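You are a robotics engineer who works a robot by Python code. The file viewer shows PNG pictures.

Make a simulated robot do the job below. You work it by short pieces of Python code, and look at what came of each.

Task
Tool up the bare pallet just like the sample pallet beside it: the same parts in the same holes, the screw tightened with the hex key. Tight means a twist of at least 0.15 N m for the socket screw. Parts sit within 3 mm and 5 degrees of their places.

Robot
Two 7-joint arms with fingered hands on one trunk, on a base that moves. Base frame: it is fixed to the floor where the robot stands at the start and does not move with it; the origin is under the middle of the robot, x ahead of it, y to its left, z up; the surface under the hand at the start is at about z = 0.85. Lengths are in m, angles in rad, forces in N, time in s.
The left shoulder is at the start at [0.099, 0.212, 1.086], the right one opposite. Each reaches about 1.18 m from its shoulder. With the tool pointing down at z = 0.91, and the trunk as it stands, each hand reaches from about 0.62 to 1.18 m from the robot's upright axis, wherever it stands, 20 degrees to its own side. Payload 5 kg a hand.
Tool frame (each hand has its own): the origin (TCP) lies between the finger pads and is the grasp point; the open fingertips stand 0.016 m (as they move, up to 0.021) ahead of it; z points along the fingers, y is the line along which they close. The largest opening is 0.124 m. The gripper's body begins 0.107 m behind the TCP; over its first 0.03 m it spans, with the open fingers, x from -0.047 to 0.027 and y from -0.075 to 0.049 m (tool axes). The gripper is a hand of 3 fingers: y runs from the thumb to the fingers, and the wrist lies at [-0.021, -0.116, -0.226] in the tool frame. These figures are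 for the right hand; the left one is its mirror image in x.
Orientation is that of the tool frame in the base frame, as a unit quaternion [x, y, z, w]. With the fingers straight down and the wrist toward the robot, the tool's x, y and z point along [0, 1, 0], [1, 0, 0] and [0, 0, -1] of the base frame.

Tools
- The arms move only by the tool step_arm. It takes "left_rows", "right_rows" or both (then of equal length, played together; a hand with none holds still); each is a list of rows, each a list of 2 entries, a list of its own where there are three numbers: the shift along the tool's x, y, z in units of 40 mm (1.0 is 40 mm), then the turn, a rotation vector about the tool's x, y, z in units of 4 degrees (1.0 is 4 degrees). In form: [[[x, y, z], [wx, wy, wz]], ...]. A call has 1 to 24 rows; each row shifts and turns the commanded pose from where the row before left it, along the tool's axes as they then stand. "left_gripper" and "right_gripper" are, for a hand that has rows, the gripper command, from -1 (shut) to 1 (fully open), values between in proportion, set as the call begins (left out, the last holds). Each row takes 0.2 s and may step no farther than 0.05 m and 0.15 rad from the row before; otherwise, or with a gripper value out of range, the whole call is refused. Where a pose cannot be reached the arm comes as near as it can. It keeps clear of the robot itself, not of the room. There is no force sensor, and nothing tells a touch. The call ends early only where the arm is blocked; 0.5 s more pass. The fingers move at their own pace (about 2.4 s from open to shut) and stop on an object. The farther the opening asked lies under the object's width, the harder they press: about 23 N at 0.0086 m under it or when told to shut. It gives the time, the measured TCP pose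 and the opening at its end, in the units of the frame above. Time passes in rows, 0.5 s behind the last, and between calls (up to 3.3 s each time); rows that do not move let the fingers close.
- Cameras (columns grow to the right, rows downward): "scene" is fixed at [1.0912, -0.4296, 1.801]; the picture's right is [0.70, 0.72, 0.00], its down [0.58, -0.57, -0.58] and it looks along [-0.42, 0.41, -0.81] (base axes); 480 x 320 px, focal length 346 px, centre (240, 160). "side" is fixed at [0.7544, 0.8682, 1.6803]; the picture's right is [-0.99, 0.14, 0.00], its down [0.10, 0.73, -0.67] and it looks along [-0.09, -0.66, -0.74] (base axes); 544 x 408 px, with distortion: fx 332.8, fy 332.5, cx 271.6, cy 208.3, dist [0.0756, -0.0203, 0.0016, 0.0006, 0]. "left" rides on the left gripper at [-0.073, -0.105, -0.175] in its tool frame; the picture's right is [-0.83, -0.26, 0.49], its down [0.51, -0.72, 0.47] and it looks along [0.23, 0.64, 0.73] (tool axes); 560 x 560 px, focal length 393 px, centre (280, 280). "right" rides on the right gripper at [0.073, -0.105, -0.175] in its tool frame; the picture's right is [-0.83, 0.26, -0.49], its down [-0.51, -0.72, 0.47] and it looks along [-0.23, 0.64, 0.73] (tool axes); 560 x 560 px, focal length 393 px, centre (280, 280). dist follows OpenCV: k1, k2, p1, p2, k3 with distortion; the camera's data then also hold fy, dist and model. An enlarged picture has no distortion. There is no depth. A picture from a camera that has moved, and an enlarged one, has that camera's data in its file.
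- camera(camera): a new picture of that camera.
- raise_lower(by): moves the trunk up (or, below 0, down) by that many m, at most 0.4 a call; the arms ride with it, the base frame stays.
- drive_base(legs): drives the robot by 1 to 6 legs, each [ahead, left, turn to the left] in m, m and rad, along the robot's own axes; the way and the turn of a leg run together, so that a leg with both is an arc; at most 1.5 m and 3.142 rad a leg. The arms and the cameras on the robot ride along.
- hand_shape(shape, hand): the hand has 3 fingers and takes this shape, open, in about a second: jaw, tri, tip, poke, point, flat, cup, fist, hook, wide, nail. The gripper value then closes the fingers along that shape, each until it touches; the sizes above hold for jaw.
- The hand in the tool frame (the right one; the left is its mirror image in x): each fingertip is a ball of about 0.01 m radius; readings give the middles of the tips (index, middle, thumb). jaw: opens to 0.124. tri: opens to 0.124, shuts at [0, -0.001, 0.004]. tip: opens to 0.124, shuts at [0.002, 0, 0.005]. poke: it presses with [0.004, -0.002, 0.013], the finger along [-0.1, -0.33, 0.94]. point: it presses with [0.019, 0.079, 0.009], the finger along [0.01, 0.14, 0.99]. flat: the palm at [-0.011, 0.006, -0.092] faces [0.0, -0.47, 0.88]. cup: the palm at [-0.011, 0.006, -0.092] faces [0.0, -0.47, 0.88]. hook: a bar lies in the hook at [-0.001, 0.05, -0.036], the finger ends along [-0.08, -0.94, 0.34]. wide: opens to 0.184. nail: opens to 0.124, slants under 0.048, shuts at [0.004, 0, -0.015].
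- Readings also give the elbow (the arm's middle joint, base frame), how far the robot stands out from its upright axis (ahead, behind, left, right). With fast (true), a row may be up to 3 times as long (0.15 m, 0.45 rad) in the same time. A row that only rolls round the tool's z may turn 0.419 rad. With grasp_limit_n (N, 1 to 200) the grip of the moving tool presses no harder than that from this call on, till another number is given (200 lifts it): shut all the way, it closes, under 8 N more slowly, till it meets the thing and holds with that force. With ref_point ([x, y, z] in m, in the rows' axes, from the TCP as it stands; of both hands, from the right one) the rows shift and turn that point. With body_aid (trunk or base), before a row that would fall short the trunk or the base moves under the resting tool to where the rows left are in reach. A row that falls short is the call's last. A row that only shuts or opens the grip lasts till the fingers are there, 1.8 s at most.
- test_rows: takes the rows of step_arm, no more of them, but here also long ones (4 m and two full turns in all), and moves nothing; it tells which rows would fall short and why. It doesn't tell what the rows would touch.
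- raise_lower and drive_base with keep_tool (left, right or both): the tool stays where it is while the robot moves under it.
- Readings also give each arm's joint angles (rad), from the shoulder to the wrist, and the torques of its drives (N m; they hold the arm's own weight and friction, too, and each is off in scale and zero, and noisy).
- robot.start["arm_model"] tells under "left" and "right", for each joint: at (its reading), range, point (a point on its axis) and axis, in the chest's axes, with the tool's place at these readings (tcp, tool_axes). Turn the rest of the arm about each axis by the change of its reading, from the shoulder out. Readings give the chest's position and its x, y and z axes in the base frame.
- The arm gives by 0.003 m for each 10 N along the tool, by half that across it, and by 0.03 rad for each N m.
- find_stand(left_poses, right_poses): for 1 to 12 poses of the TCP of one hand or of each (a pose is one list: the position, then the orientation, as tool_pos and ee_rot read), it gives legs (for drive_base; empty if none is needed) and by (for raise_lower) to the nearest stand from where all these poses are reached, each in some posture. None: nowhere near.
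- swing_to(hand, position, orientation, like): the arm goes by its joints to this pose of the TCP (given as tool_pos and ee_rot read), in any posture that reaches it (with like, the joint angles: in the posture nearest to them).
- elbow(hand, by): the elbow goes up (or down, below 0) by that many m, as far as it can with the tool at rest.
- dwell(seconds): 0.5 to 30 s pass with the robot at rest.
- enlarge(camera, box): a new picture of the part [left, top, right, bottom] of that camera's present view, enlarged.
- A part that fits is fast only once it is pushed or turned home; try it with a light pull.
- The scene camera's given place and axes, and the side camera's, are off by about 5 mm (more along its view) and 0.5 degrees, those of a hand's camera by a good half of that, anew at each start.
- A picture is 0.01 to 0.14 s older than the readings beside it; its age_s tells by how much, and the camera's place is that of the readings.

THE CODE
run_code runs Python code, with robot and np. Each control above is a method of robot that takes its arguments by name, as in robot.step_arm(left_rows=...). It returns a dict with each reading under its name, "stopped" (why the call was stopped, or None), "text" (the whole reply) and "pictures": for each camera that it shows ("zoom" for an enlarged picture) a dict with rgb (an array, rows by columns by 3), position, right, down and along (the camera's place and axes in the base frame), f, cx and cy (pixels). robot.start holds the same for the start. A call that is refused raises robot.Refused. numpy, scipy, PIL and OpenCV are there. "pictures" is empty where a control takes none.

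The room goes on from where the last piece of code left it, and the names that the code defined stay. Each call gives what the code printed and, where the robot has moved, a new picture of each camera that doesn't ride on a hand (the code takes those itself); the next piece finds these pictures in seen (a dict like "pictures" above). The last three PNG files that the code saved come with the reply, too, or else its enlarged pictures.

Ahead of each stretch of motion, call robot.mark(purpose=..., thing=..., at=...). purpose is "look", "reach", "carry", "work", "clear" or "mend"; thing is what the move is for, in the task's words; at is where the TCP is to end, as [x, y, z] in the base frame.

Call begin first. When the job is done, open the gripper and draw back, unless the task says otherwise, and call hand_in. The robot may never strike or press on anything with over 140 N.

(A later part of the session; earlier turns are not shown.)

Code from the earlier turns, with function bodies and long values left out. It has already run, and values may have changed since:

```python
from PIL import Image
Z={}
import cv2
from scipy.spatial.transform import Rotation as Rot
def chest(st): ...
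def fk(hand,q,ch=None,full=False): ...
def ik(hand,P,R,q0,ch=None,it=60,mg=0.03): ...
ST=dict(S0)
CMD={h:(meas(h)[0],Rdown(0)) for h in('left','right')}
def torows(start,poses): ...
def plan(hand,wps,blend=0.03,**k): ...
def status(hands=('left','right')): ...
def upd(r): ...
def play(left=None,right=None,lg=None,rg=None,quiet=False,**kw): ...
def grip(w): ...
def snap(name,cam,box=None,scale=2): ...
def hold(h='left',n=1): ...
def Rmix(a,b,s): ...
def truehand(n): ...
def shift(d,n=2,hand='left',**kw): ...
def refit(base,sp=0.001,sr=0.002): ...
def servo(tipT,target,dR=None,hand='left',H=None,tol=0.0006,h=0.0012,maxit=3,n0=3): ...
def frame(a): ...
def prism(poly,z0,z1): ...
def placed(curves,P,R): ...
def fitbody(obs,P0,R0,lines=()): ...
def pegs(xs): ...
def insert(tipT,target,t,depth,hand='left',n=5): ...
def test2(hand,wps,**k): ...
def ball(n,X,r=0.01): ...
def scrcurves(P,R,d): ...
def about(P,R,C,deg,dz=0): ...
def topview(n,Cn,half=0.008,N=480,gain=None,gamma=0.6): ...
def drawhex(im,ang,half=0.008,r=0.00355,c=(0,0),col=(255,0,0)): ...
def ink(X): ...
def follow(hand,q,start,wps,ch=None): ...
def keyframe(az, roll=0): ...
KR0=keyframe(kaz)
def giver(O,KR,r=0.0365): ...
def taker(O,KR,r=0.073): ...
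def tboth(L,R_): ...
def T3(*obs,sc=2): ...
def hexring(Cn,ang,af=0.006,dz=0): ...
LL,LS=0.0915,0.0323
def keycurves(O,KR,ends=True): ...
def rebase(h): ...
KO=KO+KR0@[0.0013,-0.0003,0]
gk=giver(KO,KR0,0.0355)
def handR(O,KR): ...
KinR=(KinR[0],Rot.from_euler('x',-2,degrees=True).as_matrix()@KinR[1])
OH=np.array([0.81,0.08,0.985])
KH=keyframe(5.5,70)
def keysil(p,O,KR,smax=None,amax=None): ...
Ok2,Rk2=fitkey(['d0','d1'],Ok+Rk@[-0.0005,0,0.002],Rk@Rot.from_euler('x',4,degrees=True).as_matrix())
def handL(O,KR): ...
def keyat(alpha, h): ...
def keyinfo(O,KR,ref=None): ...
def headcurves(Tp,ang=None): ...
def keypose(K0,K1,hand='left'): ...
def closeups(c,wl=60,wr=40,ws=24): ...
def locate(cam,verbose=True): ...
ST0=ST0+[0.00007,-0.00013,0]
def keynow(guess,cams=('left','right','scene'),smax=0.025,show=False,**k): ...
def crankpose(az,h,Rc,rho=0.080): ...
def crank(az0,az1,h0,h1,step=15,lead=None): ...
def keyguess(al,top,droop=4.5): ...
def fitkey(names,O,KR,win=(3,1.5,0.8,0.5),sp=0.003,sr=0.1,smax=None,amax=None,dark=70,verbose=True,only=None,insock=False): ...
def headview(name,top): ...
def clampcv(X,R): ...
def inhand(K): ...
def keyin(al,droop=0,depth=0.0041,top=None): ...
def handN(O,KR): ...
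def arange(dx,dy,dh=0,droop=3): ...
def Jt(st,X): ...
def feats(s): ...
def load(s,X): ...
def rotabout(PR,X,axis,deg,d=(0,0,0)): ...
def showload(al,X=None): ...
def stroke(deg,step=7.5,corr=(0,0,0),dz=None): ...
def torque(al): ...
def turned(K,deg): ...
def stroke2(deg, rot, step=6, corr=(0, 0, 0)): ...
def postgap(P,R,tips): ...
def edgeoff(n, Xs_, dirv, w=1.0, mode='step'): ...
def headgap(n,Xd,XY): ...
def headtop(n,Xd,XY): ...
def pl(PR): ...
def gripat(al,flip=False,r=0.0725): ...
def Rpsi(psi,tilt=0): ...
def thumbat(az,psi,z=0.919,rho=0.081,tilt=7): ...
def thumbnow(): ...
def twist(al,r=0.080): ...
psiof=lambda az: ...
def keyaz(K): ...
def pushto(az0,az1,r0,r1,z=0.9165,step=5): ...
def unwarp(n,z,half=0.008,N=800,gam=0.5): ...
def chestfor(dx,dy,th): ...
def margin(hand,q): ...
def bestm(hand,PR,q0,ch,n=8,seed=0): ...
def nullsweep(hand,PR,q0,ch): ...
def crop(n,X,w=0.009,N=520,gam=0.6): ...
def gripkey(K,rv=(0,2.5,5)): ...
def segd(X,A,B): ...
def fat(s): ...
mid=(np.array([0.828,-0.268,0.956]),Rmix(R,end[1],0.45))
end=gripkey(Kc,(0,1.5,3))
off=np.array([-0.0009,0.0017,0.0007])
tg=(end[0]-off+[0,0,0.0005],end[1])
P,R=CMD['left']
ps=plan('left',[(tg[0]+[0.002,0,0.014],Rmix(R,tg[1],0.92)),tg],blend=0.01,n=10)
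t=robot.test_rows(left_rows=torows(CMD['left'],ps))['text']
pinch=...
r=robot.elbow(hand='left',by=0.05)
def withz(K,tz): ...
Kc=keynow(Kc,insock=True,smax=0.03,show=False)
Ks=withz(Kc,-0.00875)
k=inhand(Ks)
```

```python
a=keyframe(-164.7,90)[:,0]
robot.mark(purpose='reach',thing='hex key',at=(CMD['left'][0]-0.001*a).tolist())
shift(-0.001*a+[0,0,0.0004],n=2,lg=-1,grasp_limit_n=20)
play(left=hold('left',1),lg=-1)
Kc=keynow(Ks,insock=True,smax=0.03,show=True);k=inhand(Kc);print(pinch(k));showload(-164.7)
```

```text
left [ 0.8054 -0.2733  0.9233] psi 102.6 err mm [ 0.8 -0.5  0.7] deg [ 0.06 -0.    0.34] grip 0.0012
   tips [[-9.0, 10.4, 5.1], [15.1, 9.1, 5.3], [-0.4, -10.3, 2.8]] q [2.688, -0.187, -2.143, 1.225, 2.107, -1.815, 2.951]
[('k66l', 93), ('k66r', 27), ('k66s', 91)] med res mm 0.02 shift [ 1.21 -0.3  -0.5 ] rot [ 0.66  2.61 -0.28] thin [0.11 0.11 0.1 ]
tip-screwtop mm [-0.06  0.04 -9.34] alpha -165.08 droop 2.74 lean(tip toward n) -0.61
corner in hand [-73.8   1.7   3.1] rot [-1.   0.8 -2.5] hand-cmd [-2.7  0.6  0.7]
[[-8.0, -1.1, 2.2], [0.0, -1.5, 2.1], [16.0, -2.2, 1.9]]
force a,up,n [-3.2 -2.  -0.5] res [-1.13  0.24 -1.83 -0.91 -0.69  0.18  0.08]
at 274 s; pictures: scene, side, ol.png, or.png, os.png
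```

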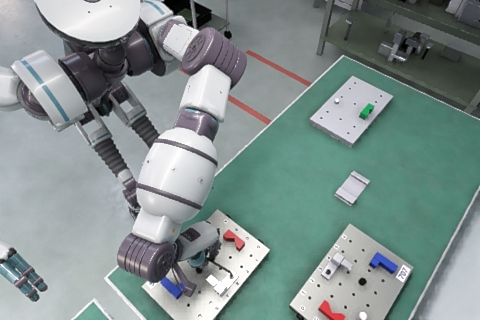

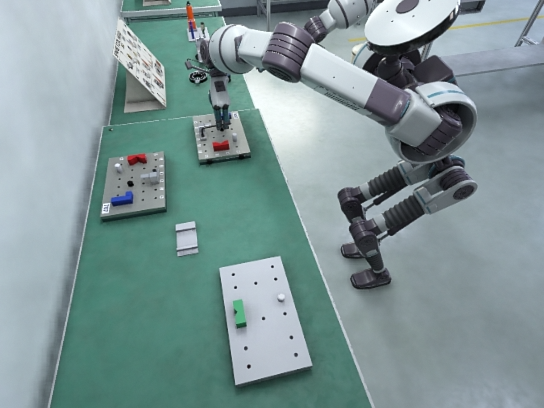

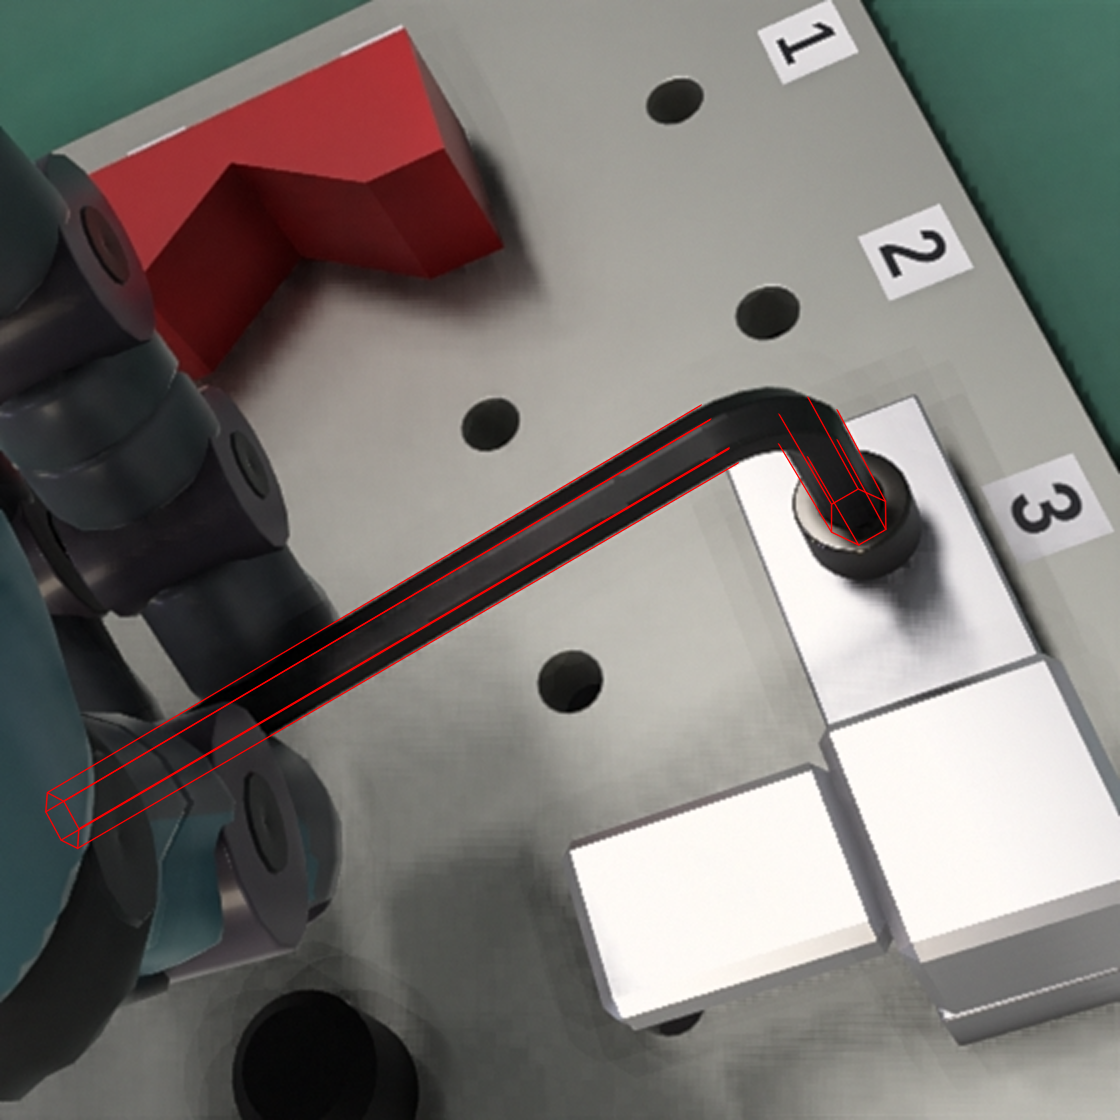

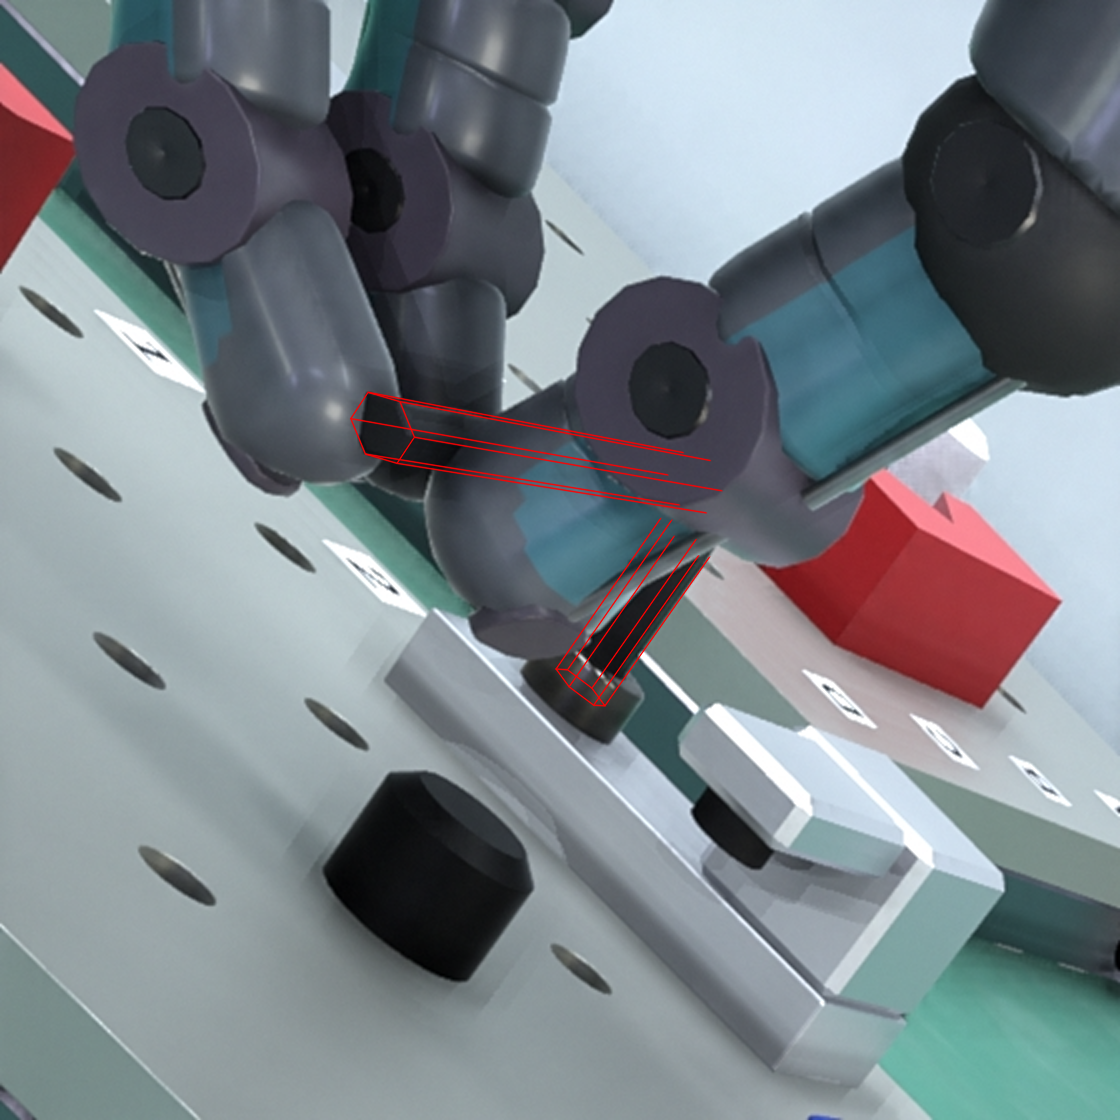

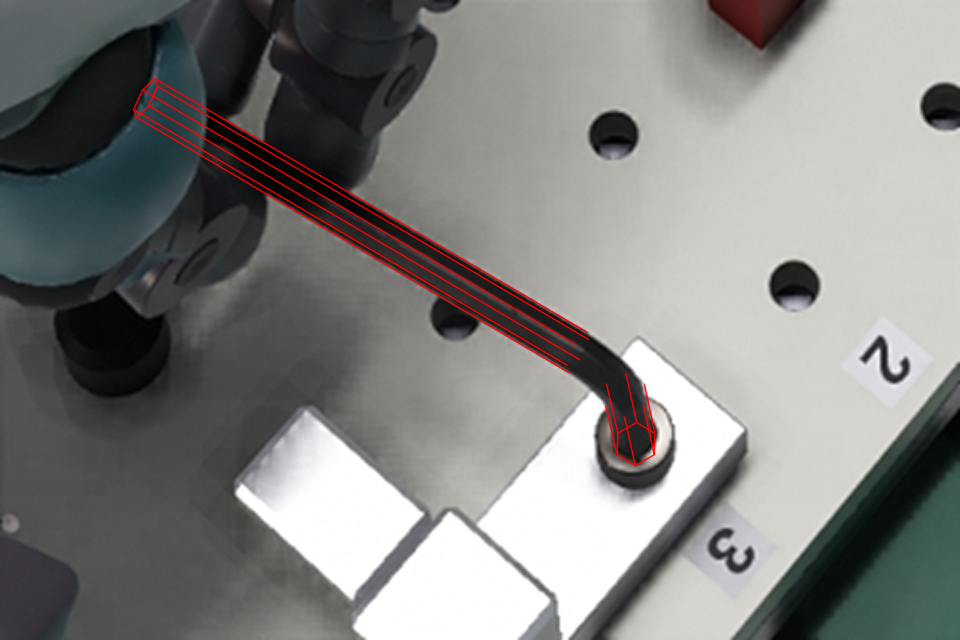

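```python
robot.mark(purpose='carry',thing='hex key',at=(CMD['left'][0]+[0,0,0.006]).tolist())
shift(np.array([0,0,0.006]),n=4)
showload(-164.7)
Kc2=keynow((Kc[0]+[0,0,0.005],Kc[1]),insock=False,smax=0.025,show=True);k=inhand(Kc2);print(pinch(k))
```

```text
force a,up,n [-0.2 -0.8 -0.2] res [-0.88 -0.86 -0.5   0.25 -0.03 -0.   -0.01]
[('k67l', 90), ('k67r', 23), ('k67s', 83)] med res mm 0.02 shift [1.34 0.47 0.66] rot [-0.14 -0.09  0.29] thin [0.11 0.13 0.11]
tip-screwtop mm [ 1.33  0.44 -3.68] alpha -164.78 droop 2.78 lean(tip toward n) -0.45
corner in hand [-74.1   2.1   3. ] rot [-0.8  0.8 -2.8] hand-cmd [-1.6  0.7  0.2]
[[-8.0, -1.1, 2.1], [0.0, -1.5, 2.0], [16.0, -2.3, 1.8]]
at 276 s; pictures: scene, side, ol.png, or.png, os.png
```

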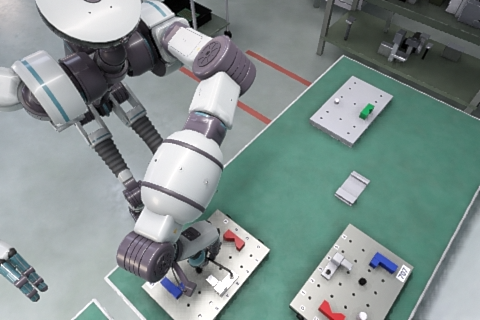

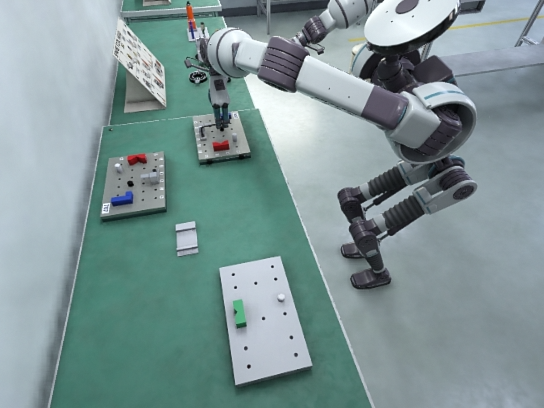

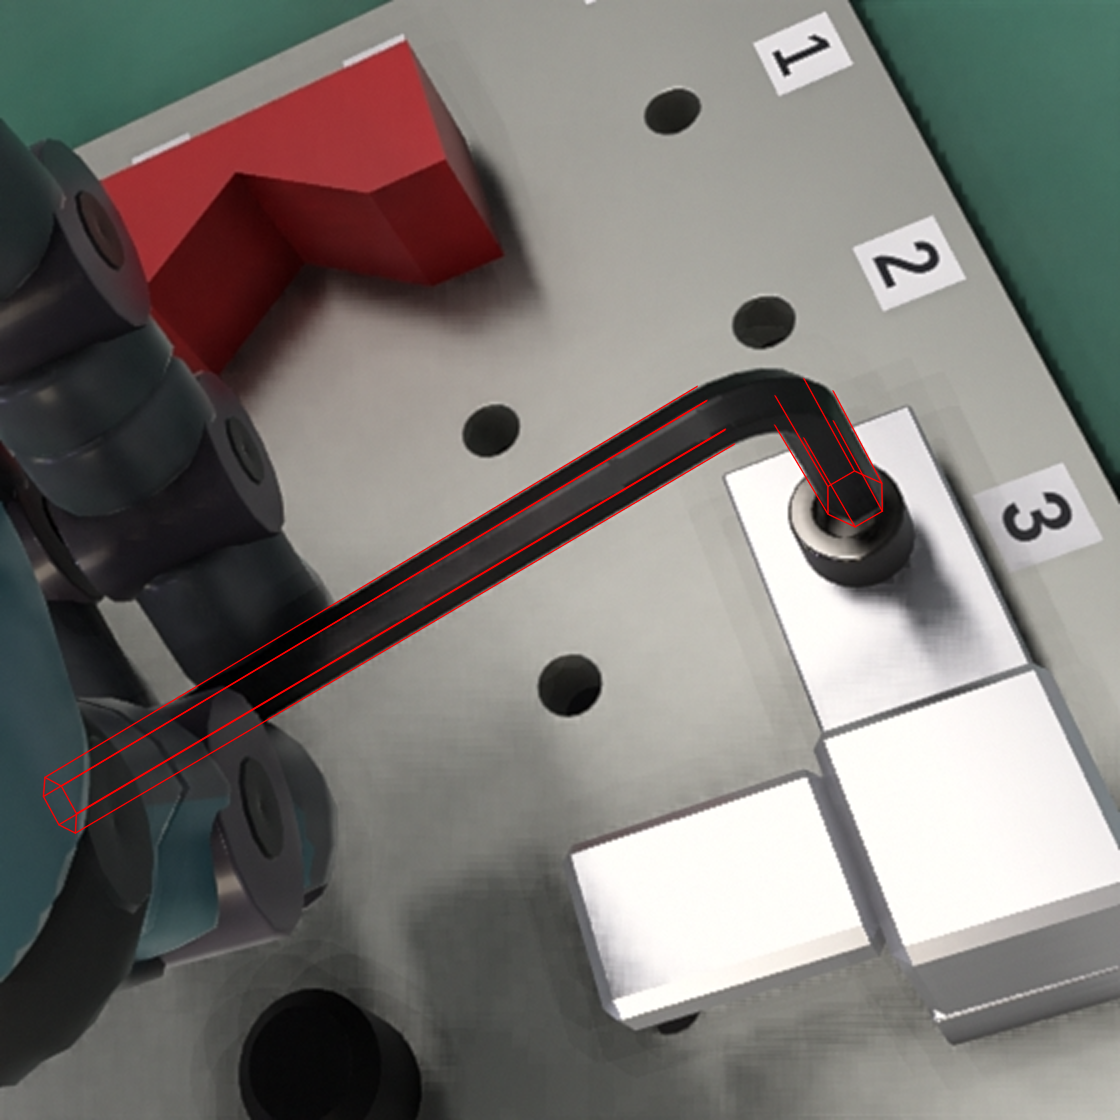

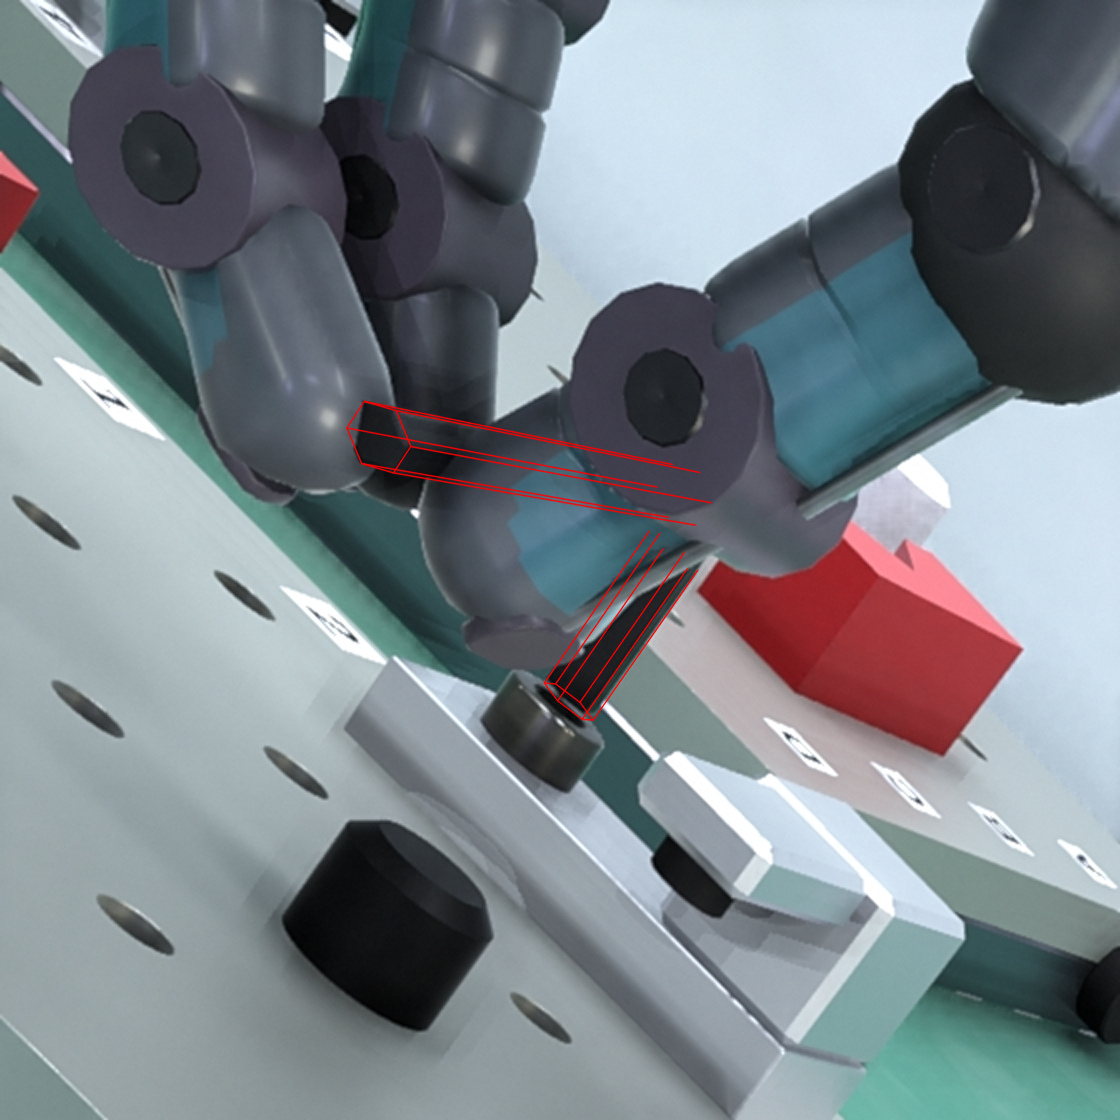

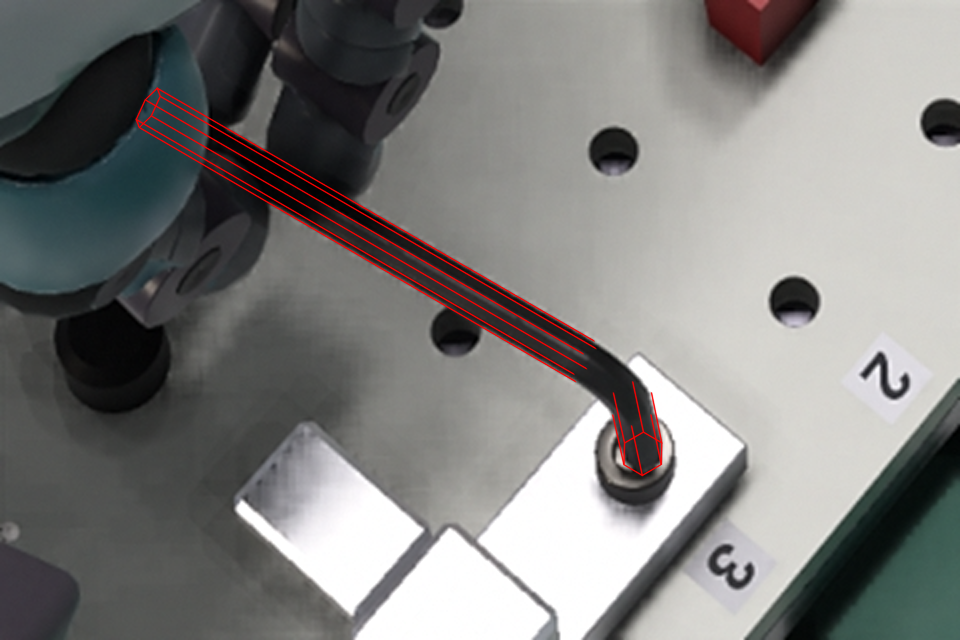

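```python
KinL=k
def PRof(s,h):return np.array(s[h+'_tool_pos']),Rot.from_quat(s[h+'_ee_rot']).as_matrix()
for n in['c7','c9','d0','d2']:
    s=Z[n]['st'];L_=PRof(s,'left');R__=PRof(s,'right')
    print(n,'L',L_[0],L_[1].round(2).tolist(),'R',R__[0],R__[1].round(2).tolist(),s['left_fingertips'],s['right_fingertips'])
print('KinR',KinR[0]*1000,KinR[1].round(3));print('KinL',KinL[0]*1000,KinL[1].round(3))
print('Ok2',Ok2,Rk2.round(2),'OH',OH,KH.round(2),'KO',KO,KR0.round(3))
print([(n,Z[n]['cam']) for n in Z if n[0] in'bcd' and n[1:].isdigit()])
Image.fromarray(np.hstack([cv2.resize(np.asarray(Z[n]['rgb']).astype('uint8'),(560,560)) for n in['c9','c10','c11']])).save('h1.png')
Image.fromarray(np.hstack([cv2.resize(np.asarray(Z[n]['rgb']).astype('uint8'),(560,560)) for n in['d0','d1','d2']])).save('h2.png')
Image.fromarray(np.hstack([cv2.resize(np.asarray(Z[n]['rgb']).astype('uint8'),(560,560)) for n in['b5','b6','b7']])).save('h3.png')
```

```text
c7 L [0.8798 0.0857 0.9874] [[1.0, 0.09, 0.03], [0.1, -0.93, -0.35], [-0.01, 0.35, -0.94]] R [0.8469 0.0782 0.9797] [[0.99, -0.02, -0.1], [0.1, -0.01, 0.99], [-0.02, -1.0, -0.0]] [[-0.0081, 0.025, 0.0045], [0.0167, 0.0246, 0.0042], [0.0002, -0.0265, 0.0039]] [[0.0091, 0.0082, 0.005], [-0.016, 0.0092, 0.0048], [0.0, -0.0137, 0.0031]]
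c9 L [0.8798 0.0854 0.9875] [[1.0, 0.09, 0.03], [0.1, -0.93, -0.35], [-0.01, 0.35, -0.94]] R [0.8467 0.0786 0.9799] [[0.99, -0.02, -0.1], [0.1, -0.01, 1.0], [-0.02, -1.0, -0.0]] [[-0.0095, 0.0083, 0.0061], [0.0159, 0.0093, 0.0049], [-0.0002, -0.0128, 0.0033]] [[0.0091, 0.0082, 0.005], [-0.016, 0.0092, 0.0048], [0.0, -0.0137, 0.0031]]
d0 L [0.8798 0.0857 0.9874] [[1.0, 0.09, 0.03], [0.1, -0.93, -0.35], [-0.01, 0.35, -0.94]] R [0.8468 0.0782 0.9799] [[0.99, -0.01, -0.1], [0.1, -0.01, 1.0], [-0.01, -1.0, -0.0]] [[-0.0078, 0.0081, 0.0054], [0.016, 0.009, 0.0042], [-0.0002, -0.0128, 0.0033]] [[0.0088, 0.0197, 0.0052], [-0.0171, 0.0206, 0.0048], [-0.0006, -0.0228, 0.0047]]
d2 L [0.8798 0.0856 0.9873] [[1.0, 0.09, 0.03], [0.1, -0.93, -0.35], [-0.01, 0.35, -0.94]] R [ 0.8259 -0.0067  1.011 ] [[0.98, 0.1, -0.17], [0.18, -0.09, 0.98], [0.08, -0.99, -0.1]] [[-0.0078, 0.0081, 0.0054], [0.016, 0.009, 0.0042], [-0.0002, -0.0128, 0.0033]] [[0.0088, 0.0197, 0.0052], [-0.0171, 0.0206, 0.0048], [-0.0006, -0.0228, 0.0047]]
KinR [-35.3954  -4.028    4.541 ] [[ 1.     0.013  0.004]
 [-0.014  0.94   0.34 ]
 [ 0.001 -0.34   0.94 ]]
KinL [-74.1496   2.0762   3.0203] [[ 0.999  0.014 -0.048]
 [-0.048  0.013 -0.999]
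 [-0.013  1.     0.014]]
Ok2 [0.8092 0.0815 0.9811] [[ 1.    0.02 -0.08]
 [ 0.09 -0.3   0.95]
 [-0.   -0.96 -0.3 ]] OH [0.81  0.08  0.985] [[ 1.    0.03 -0.09]
 [ 0.1  -0.34  0.94]
 [ 0.   -0.94 -0.34]] KO [0.9196 0.1801 0.8671] [[-0.095  0.995  0.   ]
 [ 0.995  0.095  0.   ]
 [ 0.     0.    -1.   ]]
[('d2', 'left'), ('d3', 'side'), ('d8', 'side'), ('d19', 'side'), ('d20', 'side'), ('d26', 'side'), ('d27', 'side'), ('d36', 'side'), ('d38', 'side'), ('d39', 'side'), ('d40', 'side'), ('b0', 'left'), ('b1', 'left'), ('b2', 'right'), ('b3', 'left'), ('b4', 'right'), ('b5', 'left'), ('b6', 'right'), ('b7', 'left'), ('b8', 'right'), ('c0', 'left'), ('c1', 'left'), ('c2', 'right'), ('c3', 'scene'), ('c4', 'left'), ('c5', 'right'), ('c6', 'scene'), ('c7', 'left'), ('c8', 'scene'), ('c9', 'left'), ('c10', 'scene'), ('c11', 'right'), ('d0', 'left'), ('d1', 'scene')]
at 276 s; pictures: h1.png, h2.png, h3.png
```

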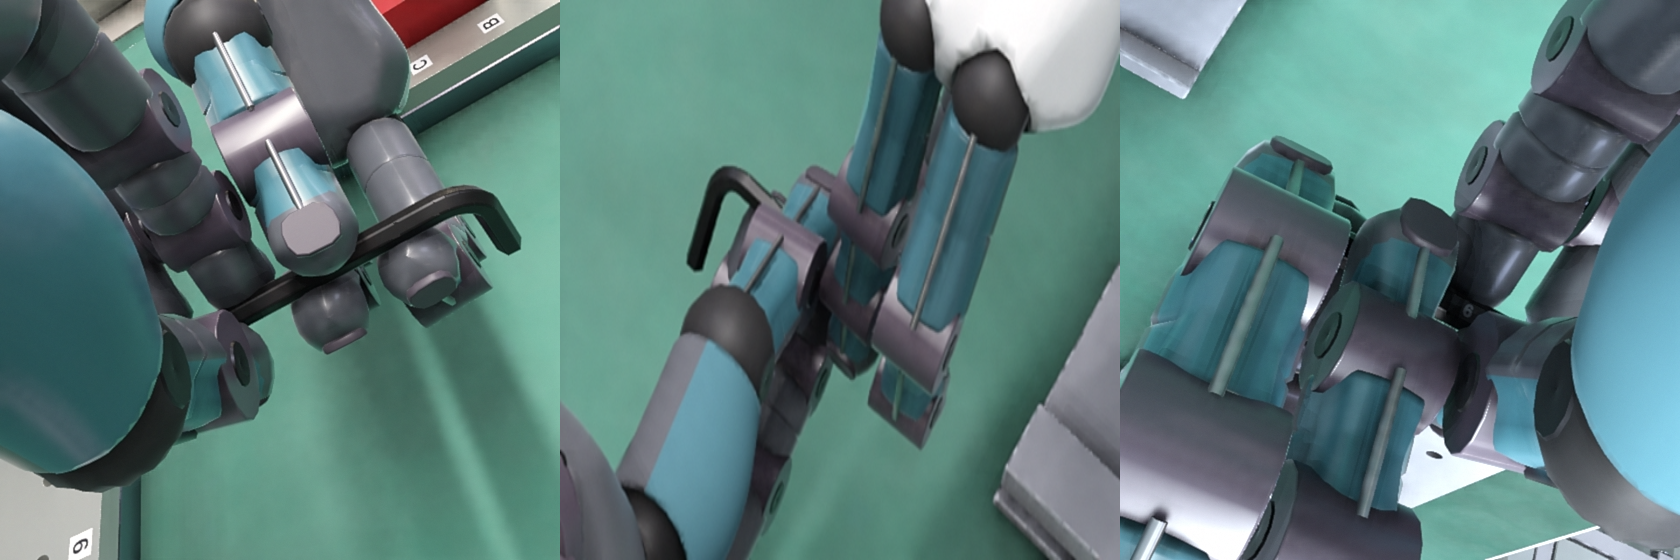

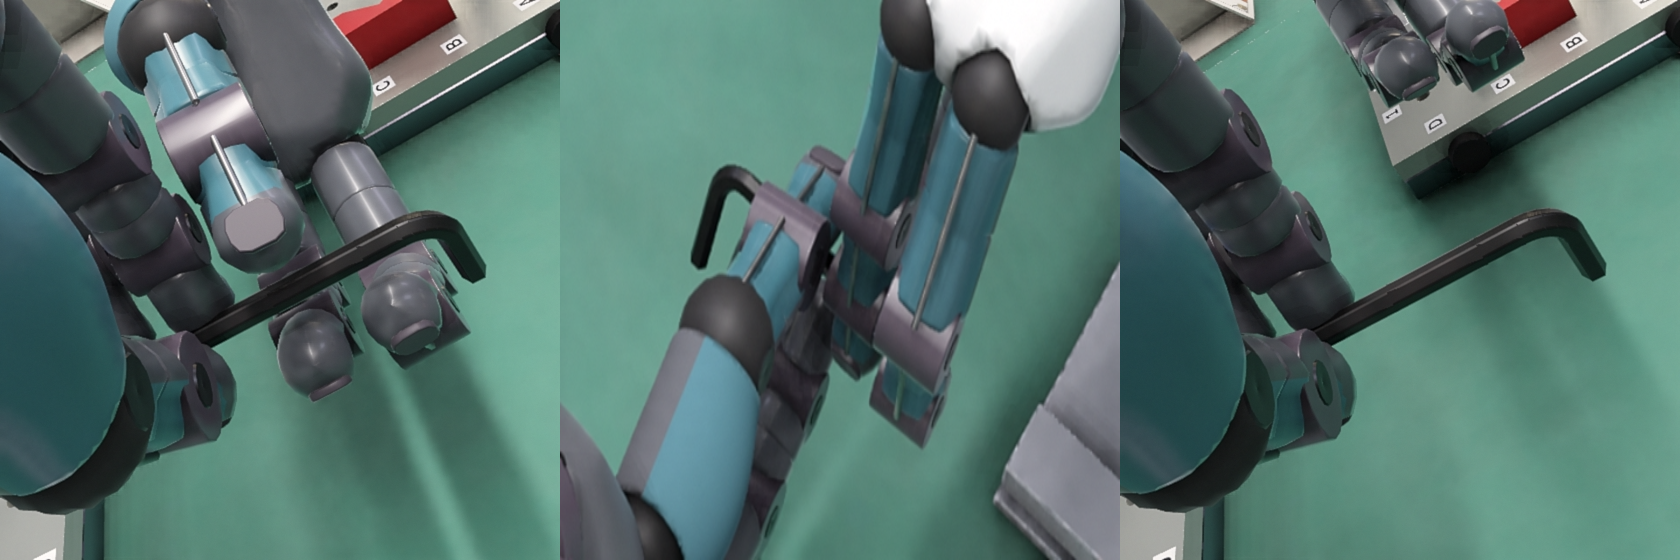

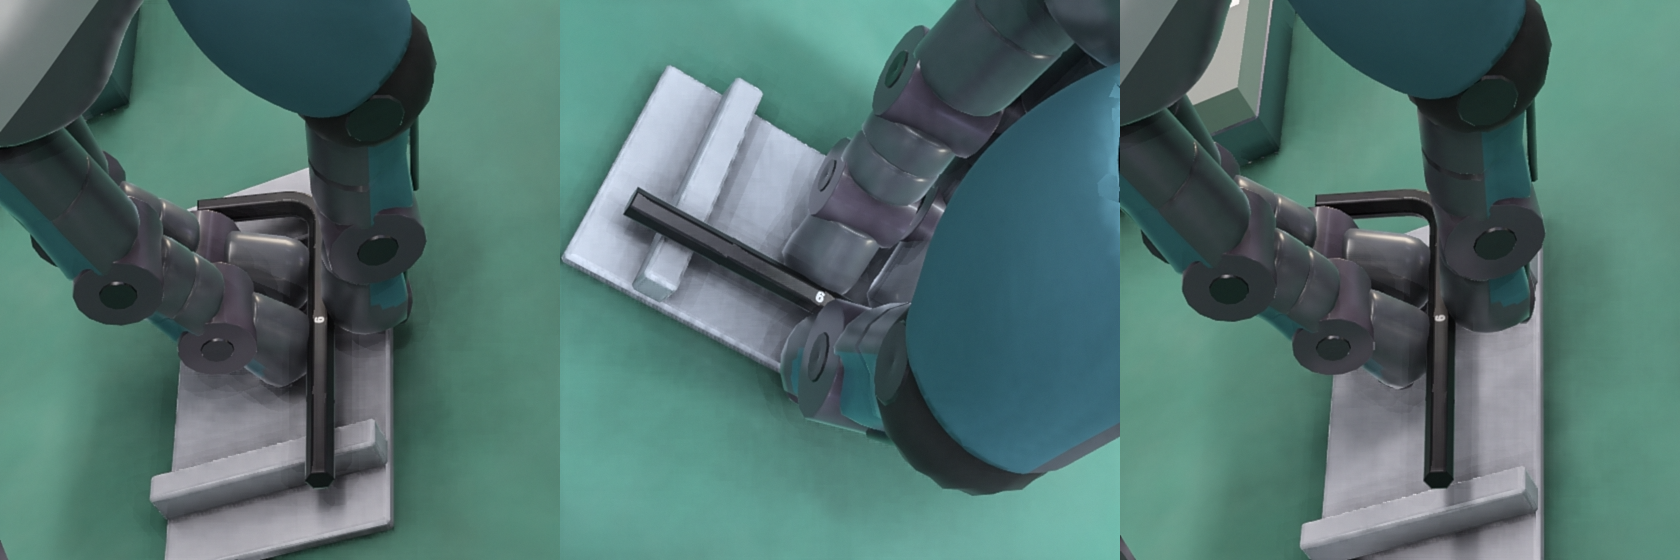

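```python
OH2=np.array([0.865,0.01,0.995]);KH=keyframe(5.5,70)
HL=handL(OH2,KH);KinR2=(np.array([-0.035,-0.0025,0.004]),KinR[1])
def handR2(O,KR):
    R=KR@KinR2[1].T;return O-R@KinR2[0],R
HR=handR2(OH2,KH);PRE=(HR[0]-0.040*HR[1][:,2],HR[1])
P,R=CMD['left']
wl=[(P+[0,0.004,0.04],Rpsi(92)),(np.array([0.85,-0.17,1.0]),Rpsi(30)),(np.array([0.905,-0.06,1.005]),Rmix(Rpsi(-40),HL[1],0.2)),HL]
Lp=plan('left',wl,blend=0.03,n=31)
Pr_,Rr_=CMD['right']
wr=[(np.array([0.72,-0.40,1.03]),Rmix(Rr_,HR[1],0.5)),(HR[0]+[-0.015,-0.11,0.025],Rmix(Rr_,HR[1],0.95)),PRE]
Rp_=hold('right',11)+plan('right',wr,blend=0.05,n=23)
Lp=Lp+[Lp[-1]]*(len(Rp_)-len(Lp))
def steps(c,ps):return max(np.linalg.norm(b[0]-a[0]) for a,b in zip([c]+ps,ps)).round(4),max(np.linalg.norm(Rot.from_matrix(a[1].T@b[1]).as_rotvec()) for a,b in zip([c]+ps,ps)).round(3)
print(steps(CMD['left'],Lp),steps(CMD['right'],Rp_),len(Lp))
def skel(h,q):
    p,r,pts,axs=fk(h,q,chest(ST),True);sg=1 if h=='right' else -1
    cam=p+r@[sg*0.073,-0.105,-0.175];pal=p+r@[0,-0.01,-0.11]
    segs=[(pts[3],pts[5],0.07),(pts[5],pal,0.05),(pal,p+r@[0,0,-0.03],0.04),(cam,cam,0.025)]
    return [(a+(b-a)*u,rad) for a,b,rad in segs for u in np.linspace(0,1,6)]
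qa=np.array(ST['left_joint angles']);qb=np.array(ST['right_joint angles']);out=[]
for l,r_ in zip(Lp,Rp_):
    qa,e1=ik('left',*l,qa,chest(ST));qb,e2=ik('right',*r_,qb,chest(ST))
    out.append(round(min(np.linalg.norm(a-b)-ra-rb for a,ra in skel('left',qa) for b,rb in skel('right',qb))*1000))
print(out,qa.round(2),qb.round(2))
tboth(Lp[1::2],Rp_[1::2])
```

```text
(np.float64(0.018), np.float64(0.116)) (np.float64(0.0427), np.float64(0.128)) 34
[292, 297, 304, 308, 314, 322, 332, 345, 359, 375, 393, 400, 382, 359, 341, 327, 318, 313, 303, 300, 303, 301, 279, 255, 234, 213, 192, 171, 150, 124, 89, 50, 28, 34] [ 2.23  0.73 -1.42  1.23  2.38 -1.22 -1.1 ] [-0.78  2.54  1.36  1.46 -0.62  0.91 -1.11]
every row is in reach
left fingertips at the last pose, as now bent (base frame): [[0.931, 0.004, 0.996], [0.955, 0.007, 0.997], [0.939, 0.025, 0.991]]
right fingertips at the last pose, as now bent (base frame): [[0.912, -0.026, 0.922], [0.887, -0.028, 0.922], [0.905, -0.029, 1.065]]
at 276 s; pictures: scene, side
```

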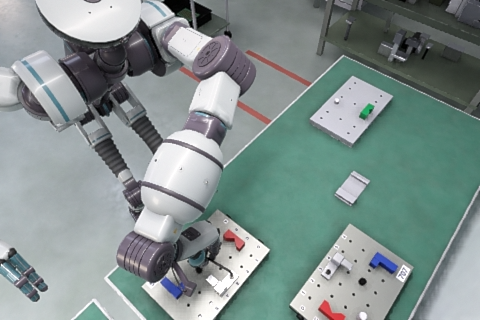

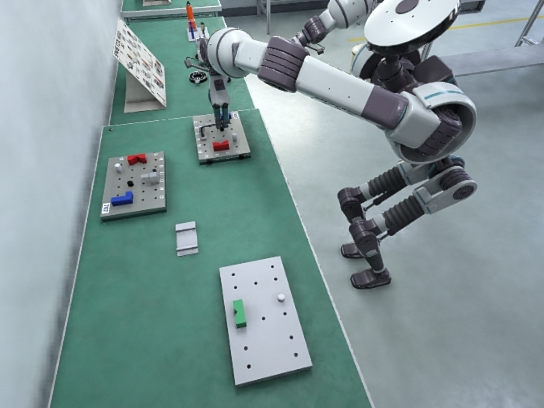

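```python
def trace(h,ps,q=None,every=3):
    q=np.array(ST[h+'_joint angles']) if q is None else q
    for i,w in enumerate(ps):
        q,e=ik(h,*w,q,chest(ST))
        if i%every==0 or i==len(ps)-1:print(i,w[0].round(3),q.round(2),'elbow',fk(h,q,chest(ST),True)[2][3].round(2),round(e,3))
    return q
print(Rr_.round(2),ST['right_joint angles'],ST['right_elbow'])
trace('right',Rp_[11:])
up=(gk[0]+[0,0,0.06],gk[1])
chain=Rp_[12::2]+[HR]+[(HR[0]+(up[0]-HR[0])*u,Rmix(HR[1],up[1],u)) for u in np.linspace(0.125,1,8)]+[gk]
print(robot.test_rows(right_rows=torows(CMD['right'],chain))['text'])
for n in Z:
    s=Z[n].get('st',{})
    if 'time_s' in s and 154<s['time_s']<215 and n[-1]=='r' and n[0]=='k' and n[1:-1] in('1','20','27','28'):print(n,s['time_s'],s['right_tool_pos'],s['right_joint angles'],s['right_elbow'])
```

```text
[[-0.28  0.82  0.49]
 [ 0.94  0.33 -0.03]
 [-0.19  0.46 -0.87]] [1.461, 2.313, -1.216, 2.409, -2.087, -0.087, -2.69] [-0.0443, -0.7037, 1.299]
0 [ 0.554 -0.625  0.945] [ 1.44  2.3  -1.17  2.42 -2.06 -0.04 -2.66] elbow [-0.04 -0.71  1.3 ] 0.0
3 [ 0.6   -0.562  0.969] [ 1.2   2.23 -0.74  2.41 -1.74  0.28 -2.44] elbow [ 0.04 -0.72  1.33] 0.0
6 [ 0.651 -0.493  0.995] [ 0.87  2.11 -0.24  2.29 -1.42  0.63 -2.24] elbow [ 0.14 -0.74  1.33] 0.0
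9 [ 0.702 -0.425  1.021] [ 0.47  2.17  0.19  2.1  -1.07  0.79 -2.1 ] elbow [ 0.25 -0.72  1.35] 0.0
12 [ 0.755 -0.337  1.027] [ 0.17  2.31  0.42  1.92 -0.73  0.85 -1.97] elbow [ 0.35 -0.67  1.37] 0.0
15 [ 0.809 -0.239  1.023] [-0.08  2.45  0.59  1.74 -0.43  0.89 -1.83] elbow [ 0.44 -0.62  1.36] 0.0
18 [ 0.863 -0.141  1.019] [-0.32  2.54  0.79  1.57 -0.25  0.92 -1.61] elbow [ 0.52 -0.58  1.3 ] 0.0
21 [ 0.901 -0.04   0.996] [-0.89  2.54  1.55  1.46 -0.78  1.01 -1.04] elbow [ 0.58 -0.57  1.11] 0.003
22 [ 0.904 -0.03   0.992] [-0.78  2.54  1.36  1.46 -0.62  0.91 -1.11] elbow [ 0.58 -0.58  1.15] 0.022
right hand would fall short: row 7, 8, 9, 10, 11, 12, 13, 14, 15, 16, 17, 18, 19, 20, 21 (row 7: the arm would meet the other arm; short by 0.075 m and 0.244 rad; another posture of the arm reaches the last pose; with body_aid the robot looks for a place from which the rows are in reach)
right fingertips at the last pose, as now bent (base frame): [[0.987, 0.231, 0.868], [0.989, 0.206, 0.867], [0.845, 0.208, 0.87]]
k1r 161.4 [0.6194, -0.5136, 0.9412] [1.393, 1.983, -0.942, 2.211, -1.965, 0.173, -2.754] [0.0047, -0.6614, 1.2103]
k20r 196.8 [0.6183, -0.514, 0.942] [1.424, 1.958, -0.991, 2.21, -2.046, 0.185, -2.707] [0.0048, -0.6642, 1.2084]
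k27r 206.6 [0.6196, -0.5151, 0.942] [1.422, 1.96, -0.988, 2.211, -2.042, 0.183, -2.709] [0.0048, -0.6642, 1.2084]
k28r 211.6 [0.6193, -0.5144, 0.9417] [1.461, 2.314, -1.216, 2.409, -2.094, -0.087, -2.683] [0.0269, -0.5858, 1.2977]
at 276 s; pictures: scene, side
```

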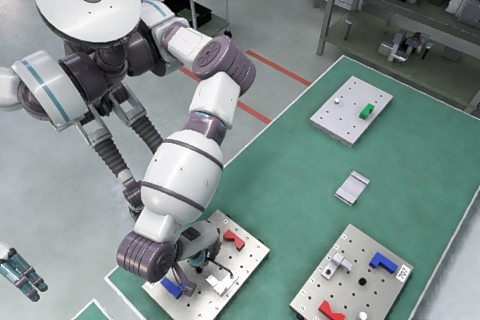

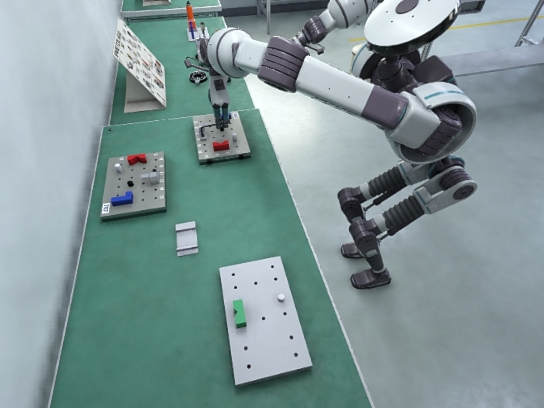

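```python
OBSL=(np.array([0.87,0.44,0.99]),Rpsi(-62))
try:OBSL=PRof(Z['b5']['st'],'left')
except:pass
Lc=Lp[3::3]+[HL,(HL[0]+[0.03,0.03,0.04],HL[1])]+[(HL[0]+[0.03,0.03,0.04]+(OBSL[0]-HL[0]-[0.03,0.03,0.04])*u,Rmix(HL[1],OBSL[1],u)) for u in(0.3,0.6,0.85,1,1,1,1,1)]
Rc_=Rp_[3::3]+[HR,HR,HR]+[(HR[0]+(up[0]-HR[0])*u,Rmix(HR[1],up[1],u)) for u in np.linspace(1/6,1,6)]+[gk]
print(len(Lc),len(Rc_));tboth(Lc,Rc_)
# elbow swivel at the parked pose
q=np.array(ST['right_joint angles']);ch=chest(ST);prev=None
for sg in(1,-1):
    qq=q.copy();prev=None
    for i in range(20):
        p,r,pts,axs=fk('right',qq,ch,True);J=np.r_[np.cross(axs,p-pts).T,axs.T];v=np.linalg.svd(J)[2][-1];v=v*(np.sign(v@prev) if prev is not None else sg);prev=v
        qq,e=ik('right',*fk('right',q,ch),qq+0.12*v,ch,it=8)
        if i%3==2:
            q2=qq.copy()
            for w in Rp_[11:]:q2,e2=ik('right',*w,q2,ch)
            print(sg,i,qq.round(2),'elbow',fk('right',qq,ch,True)[2][3].round(2),'->',q2.round(2),round(e2,3))
```

```text
21 21
right hand would fall short: row 12, 13, 14, 15, 16, 17, 18, 19, 20, 21 (row 12: joint 2 at its end (1 is at the shoulder); short by 0.038 m and 0.0 rad; another posture of the arm reaches the last pose; with body_aid the robot looks for a place from which the rows are in reach)
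left fingertips at the last pose, as now bent (base frame): [[0.865, 0.428, 0.983], [0.886, 0.44, 0.984], [0.863, 0.451, 0.985]]
right fingertips at the last pose, as now bent (base frame): [[0.987, 0.231, 0.868], [0.989, 0.206, 0.867], [0.845, 0.208, 0.87]]
1 2 [ 1.5   2.3  -1.23  2.41 -2.34 -0.06 -2.44] elbow [-0.05 -0.71  1.29] -> [-0.78  2.54  1.36  1.46 -0.62  0.91 -1.11] 0.022
1 5 [ 1.53  2.3  -1.24  2.41 -2.6  -0.05 -2.19] elbow [-0.05 -0.71  1.28] -> [-0.46  2.54  0.8   1.7  -2.83 -0.6   1.27] 0.093
1 8 [ 1.54  2.29 -1.25  2.41 -2.83 -0.05 -1.96] elbow [-0.05 -0.71  1.27] -> [-0.46  2.54  0.8   1.7  -2.83 -0.6   1.27] 0.093
1 11 [ 1.54  2.29 -1.25  2.41 -2.83 -0.05 -1.96] elbow [-0.05 -0.71  1.27] -> [-0.46  2.54  0.8   1.7  -2.83 -0.6   1.27] 0.093
1 14 [ 1.54  2.29 -1.25  2.41 -2.83 -0.05 -1.96] elbow [-0.05 -0.71  1.27] -> [-0.46  2.54  0.8   1.7  -2.83 -0.6   1.27] 0.093
1 17 [ 1.54  2.29 -1.25  2.41 -2.83 -0.05 -1.96] elbow [-0.05 -0.71  1.27] -> [-0.46  2.54  0.8   1.7  -2.83 -0.6   1.27] 0.093
-1 2 [ 1.37  2.34 -1.18  2.41 -1.84 -0.15 -2.92] elbow [-0.03 -0.7   1.32] -> [ 1.69  0.33 -0.63  1.44 -1.52  1.56 -0.78] 0.0
-1 5 [ 1.32  2.35 -1.17  2.41 -1.78 -0.19 -2.97] elbow [-0.02 -0.69  1.34] -> [ 1.69  0.32 -0.62  1.44 -1.53  1.56 -0.78] 0.0
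-1 8 [ 1.32  2.35 -1.17  2.41 -1.78 -0.19 -2.97] elbow [-0.02 -0.69  1.34] -> [ 1.69  0.32 -0.62  1.44 -1.53  1.56 -0.78] 0.0
-1 11 [ 1.32  2.35 -1.17  2.41 -1.78 -0.19 -2.97] elbow [-0.02 -0.69  1.34] -> [ 1.69  0.32 -0.62  1.44 -1.53  1.56 -0.78] 0.0
-1 14 [ 1.32  2.35 -1.17  2.41 -1.78 -0.19 -2.97] elbow [-0.02 -0.69  1.34] -> [ 1.69  0.32 -0.62  1.44 -1.53  1.56 -0.78] 0.0
-1 17 [ 1.32  2.35 -1.17  2.41 -1.78 -0.19 -2.97] elbow [-0.02 -0.69  1.34] -> [ 1.69  0.32 -0.62  1.44 -1.53  1.56 -0.78] 0.0
at 276 s; pictures: scene, side
```

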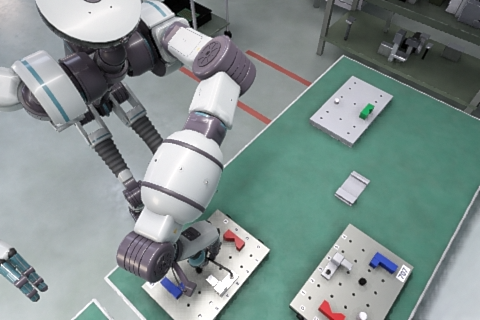

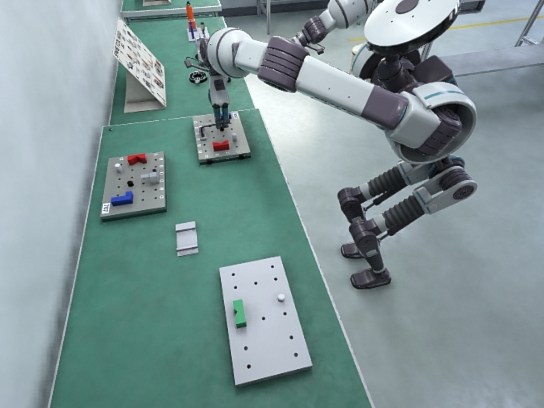

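```python
cands={}
for name,w0,fr0,w1,fr1 in [('a',[0.68,-0.60,1.0],0.0,[0.76,-0.42,1.04],0.5),('b',[0.66,-0.58,0.99],0.05,[0.76,-0.40,1.03],0.35),('c',[0.66,-0.56,1.0],0.3,[0.76,-0.40,1.04],0.7),('d',[0.68,-0.58,0.97],0.0,[0.78,-0.42,1.02],0.3),('e',[0.66,-0.52,0.98],0.0,[0.76,-0.36,1.02],0.2),('f',[0.70,-0.60,1.0],0.2,[0.80,-0.42,1.04],0.6)]:
    wr=[(np.array(w0),Rmix(Rr_,HR[1],fr0)),(np.array(w1),Rmix(Rr_,HR[1],fr1)),(HR[0]+[-0.015,-0.11,0.025],Rmix(Rr_,HR[1],0.95)),PRE]
    ps=hold('right',8)+plan('right',wr,blend=0.06,n=26);cands[name]=ps
    q=np.array(ST['right_joint angles'])
    for w in ps:q,e=ik('right',*w,q,chest(ST))
    Rc_=ps[3::3]+[HR,HR,HR]+[(HR[0]+(up[0]-HR[0])*u,Rmix(HR[1],up[1],u)) for u in np.linspace(1/6,1,6)]+[gk]
    t=robot.test_rows(left_rows=torows(CMD['left'],Lc),right_rows=torows(CMD['right'],Rc_))['text']
    print(name,steps(CMD['right'],ps),q.round(2),round(e,3),t[:150].split('\n')[0])
```

```text
a (np.float64(0.0425), np.float64(0.128)) [-0.78  2.54  1.36  1.46 -0.62  0.91 -1.11] 0.022 every row is in reach
b (np.float64(0.0403), np.float64(0.121)) [ 1.64  0.24 -0.49  1.44 -1.64  1.67 -0.78] 0.0 every row is in reach
c (np.float64(0.0416), np.float64(0.125)) [-0.46  2.54  0.8   1.7  -2.83 -0.6   1.27] 0.093 right hand would fall short: row 5, 6, 7, 8, 9, 10, 11, 12, 13, 14, 15, 16, 17, 18, 19, 20, 21 (row 5: joint 2, 5 at its end (1 is at the shoulder); s
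d (np.float64(0.0425), np.float64(0.128)) [ 1.74  0.39 -0.74  1.44 -1.43  1.47 -0.79] 0.0 every row is in reach
e (np.float64(0.0444), np.float64(0.133)) [ 1.81  0.44 -0.87  1.44 -1.33  1.39 -0.81] 0.0 every row is in reach
f (np.float64(0.0386), np.float64(0.116)) [-0.46  2.54  0.8   1.7  -2.83 -0.6   1.27] 0.093 right hand would fall short: row 5, 6, 7, 8, 9, 10, 11, 12, 13, 14, 15, 16, 17, 18, 19, 20, 21 (row 5: joint 2, 5 at its end (1 is at the shoulder); s
at 276 s; pictures: scene, side
```

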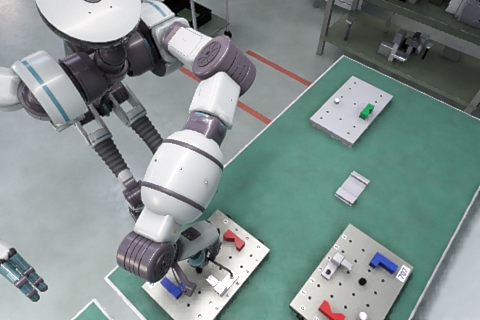

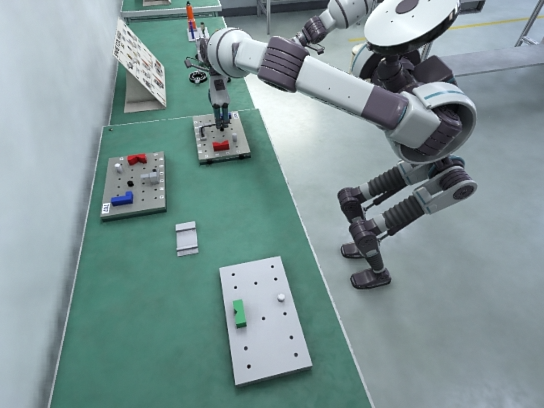

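```python
Rp_=cands['e']
qa=np.array(ST['left_joint angles']);qb=np.array(ST['right_joint angles']);out=[];low=[]
for l,r_ in zip(Lp,Rp_):
    qa,e1=ik('left',*l,qa,chest(ST));qb,e2=ik('right',*r_,qb,chest(ST))
    out.append(round(min(np.linalg.norm(a-b)-ra-rb for a,ra in skel('left',qa) for b,rb in skel('right',qb))*1000))
    low.append(round(min((r_[0]+r_[1]@c)[2] for c in([0,0,0.016],[-0.03,0.06,-0.04],[0.03,0.06,-0.04],[-0.03,0.06,-0.1],[0.03,0.06,-0.1],[0,-0.05,-0.03]))*1000))
print(out,low)
if min(out)>20 and min(low[14:])>925:
    robot.mark(purpose='carry',thing='hex key',at=HL[0].tolist())
    play(left=Lp,right=Rp_,rg=grip(0.028))
    snap('e0','left',None,2);snap('e1','right',None,2)
```

```text
[292, 297, 304, 308, 314, 322, 332, 345, 344, 328, 304, 275, 236, 200, 168, 143, 130, 124, 123, 131, 146, 146, 138, 132, 128, 125, 122, 119, 116, 107, 88, 51, 27, 18] [928, 928, 928, 928, 928, 928, 928, 928, 932, 940, 950, 960, 969, 978, 987, 996, 1002, 1004, 1004, 1005, 1005, 1006, 1006, 1001, 993, 985, 978, 972, 967, 963, 957, 946, 936, 932]
at 276 s; pictures: none, as the robot has not moved
```

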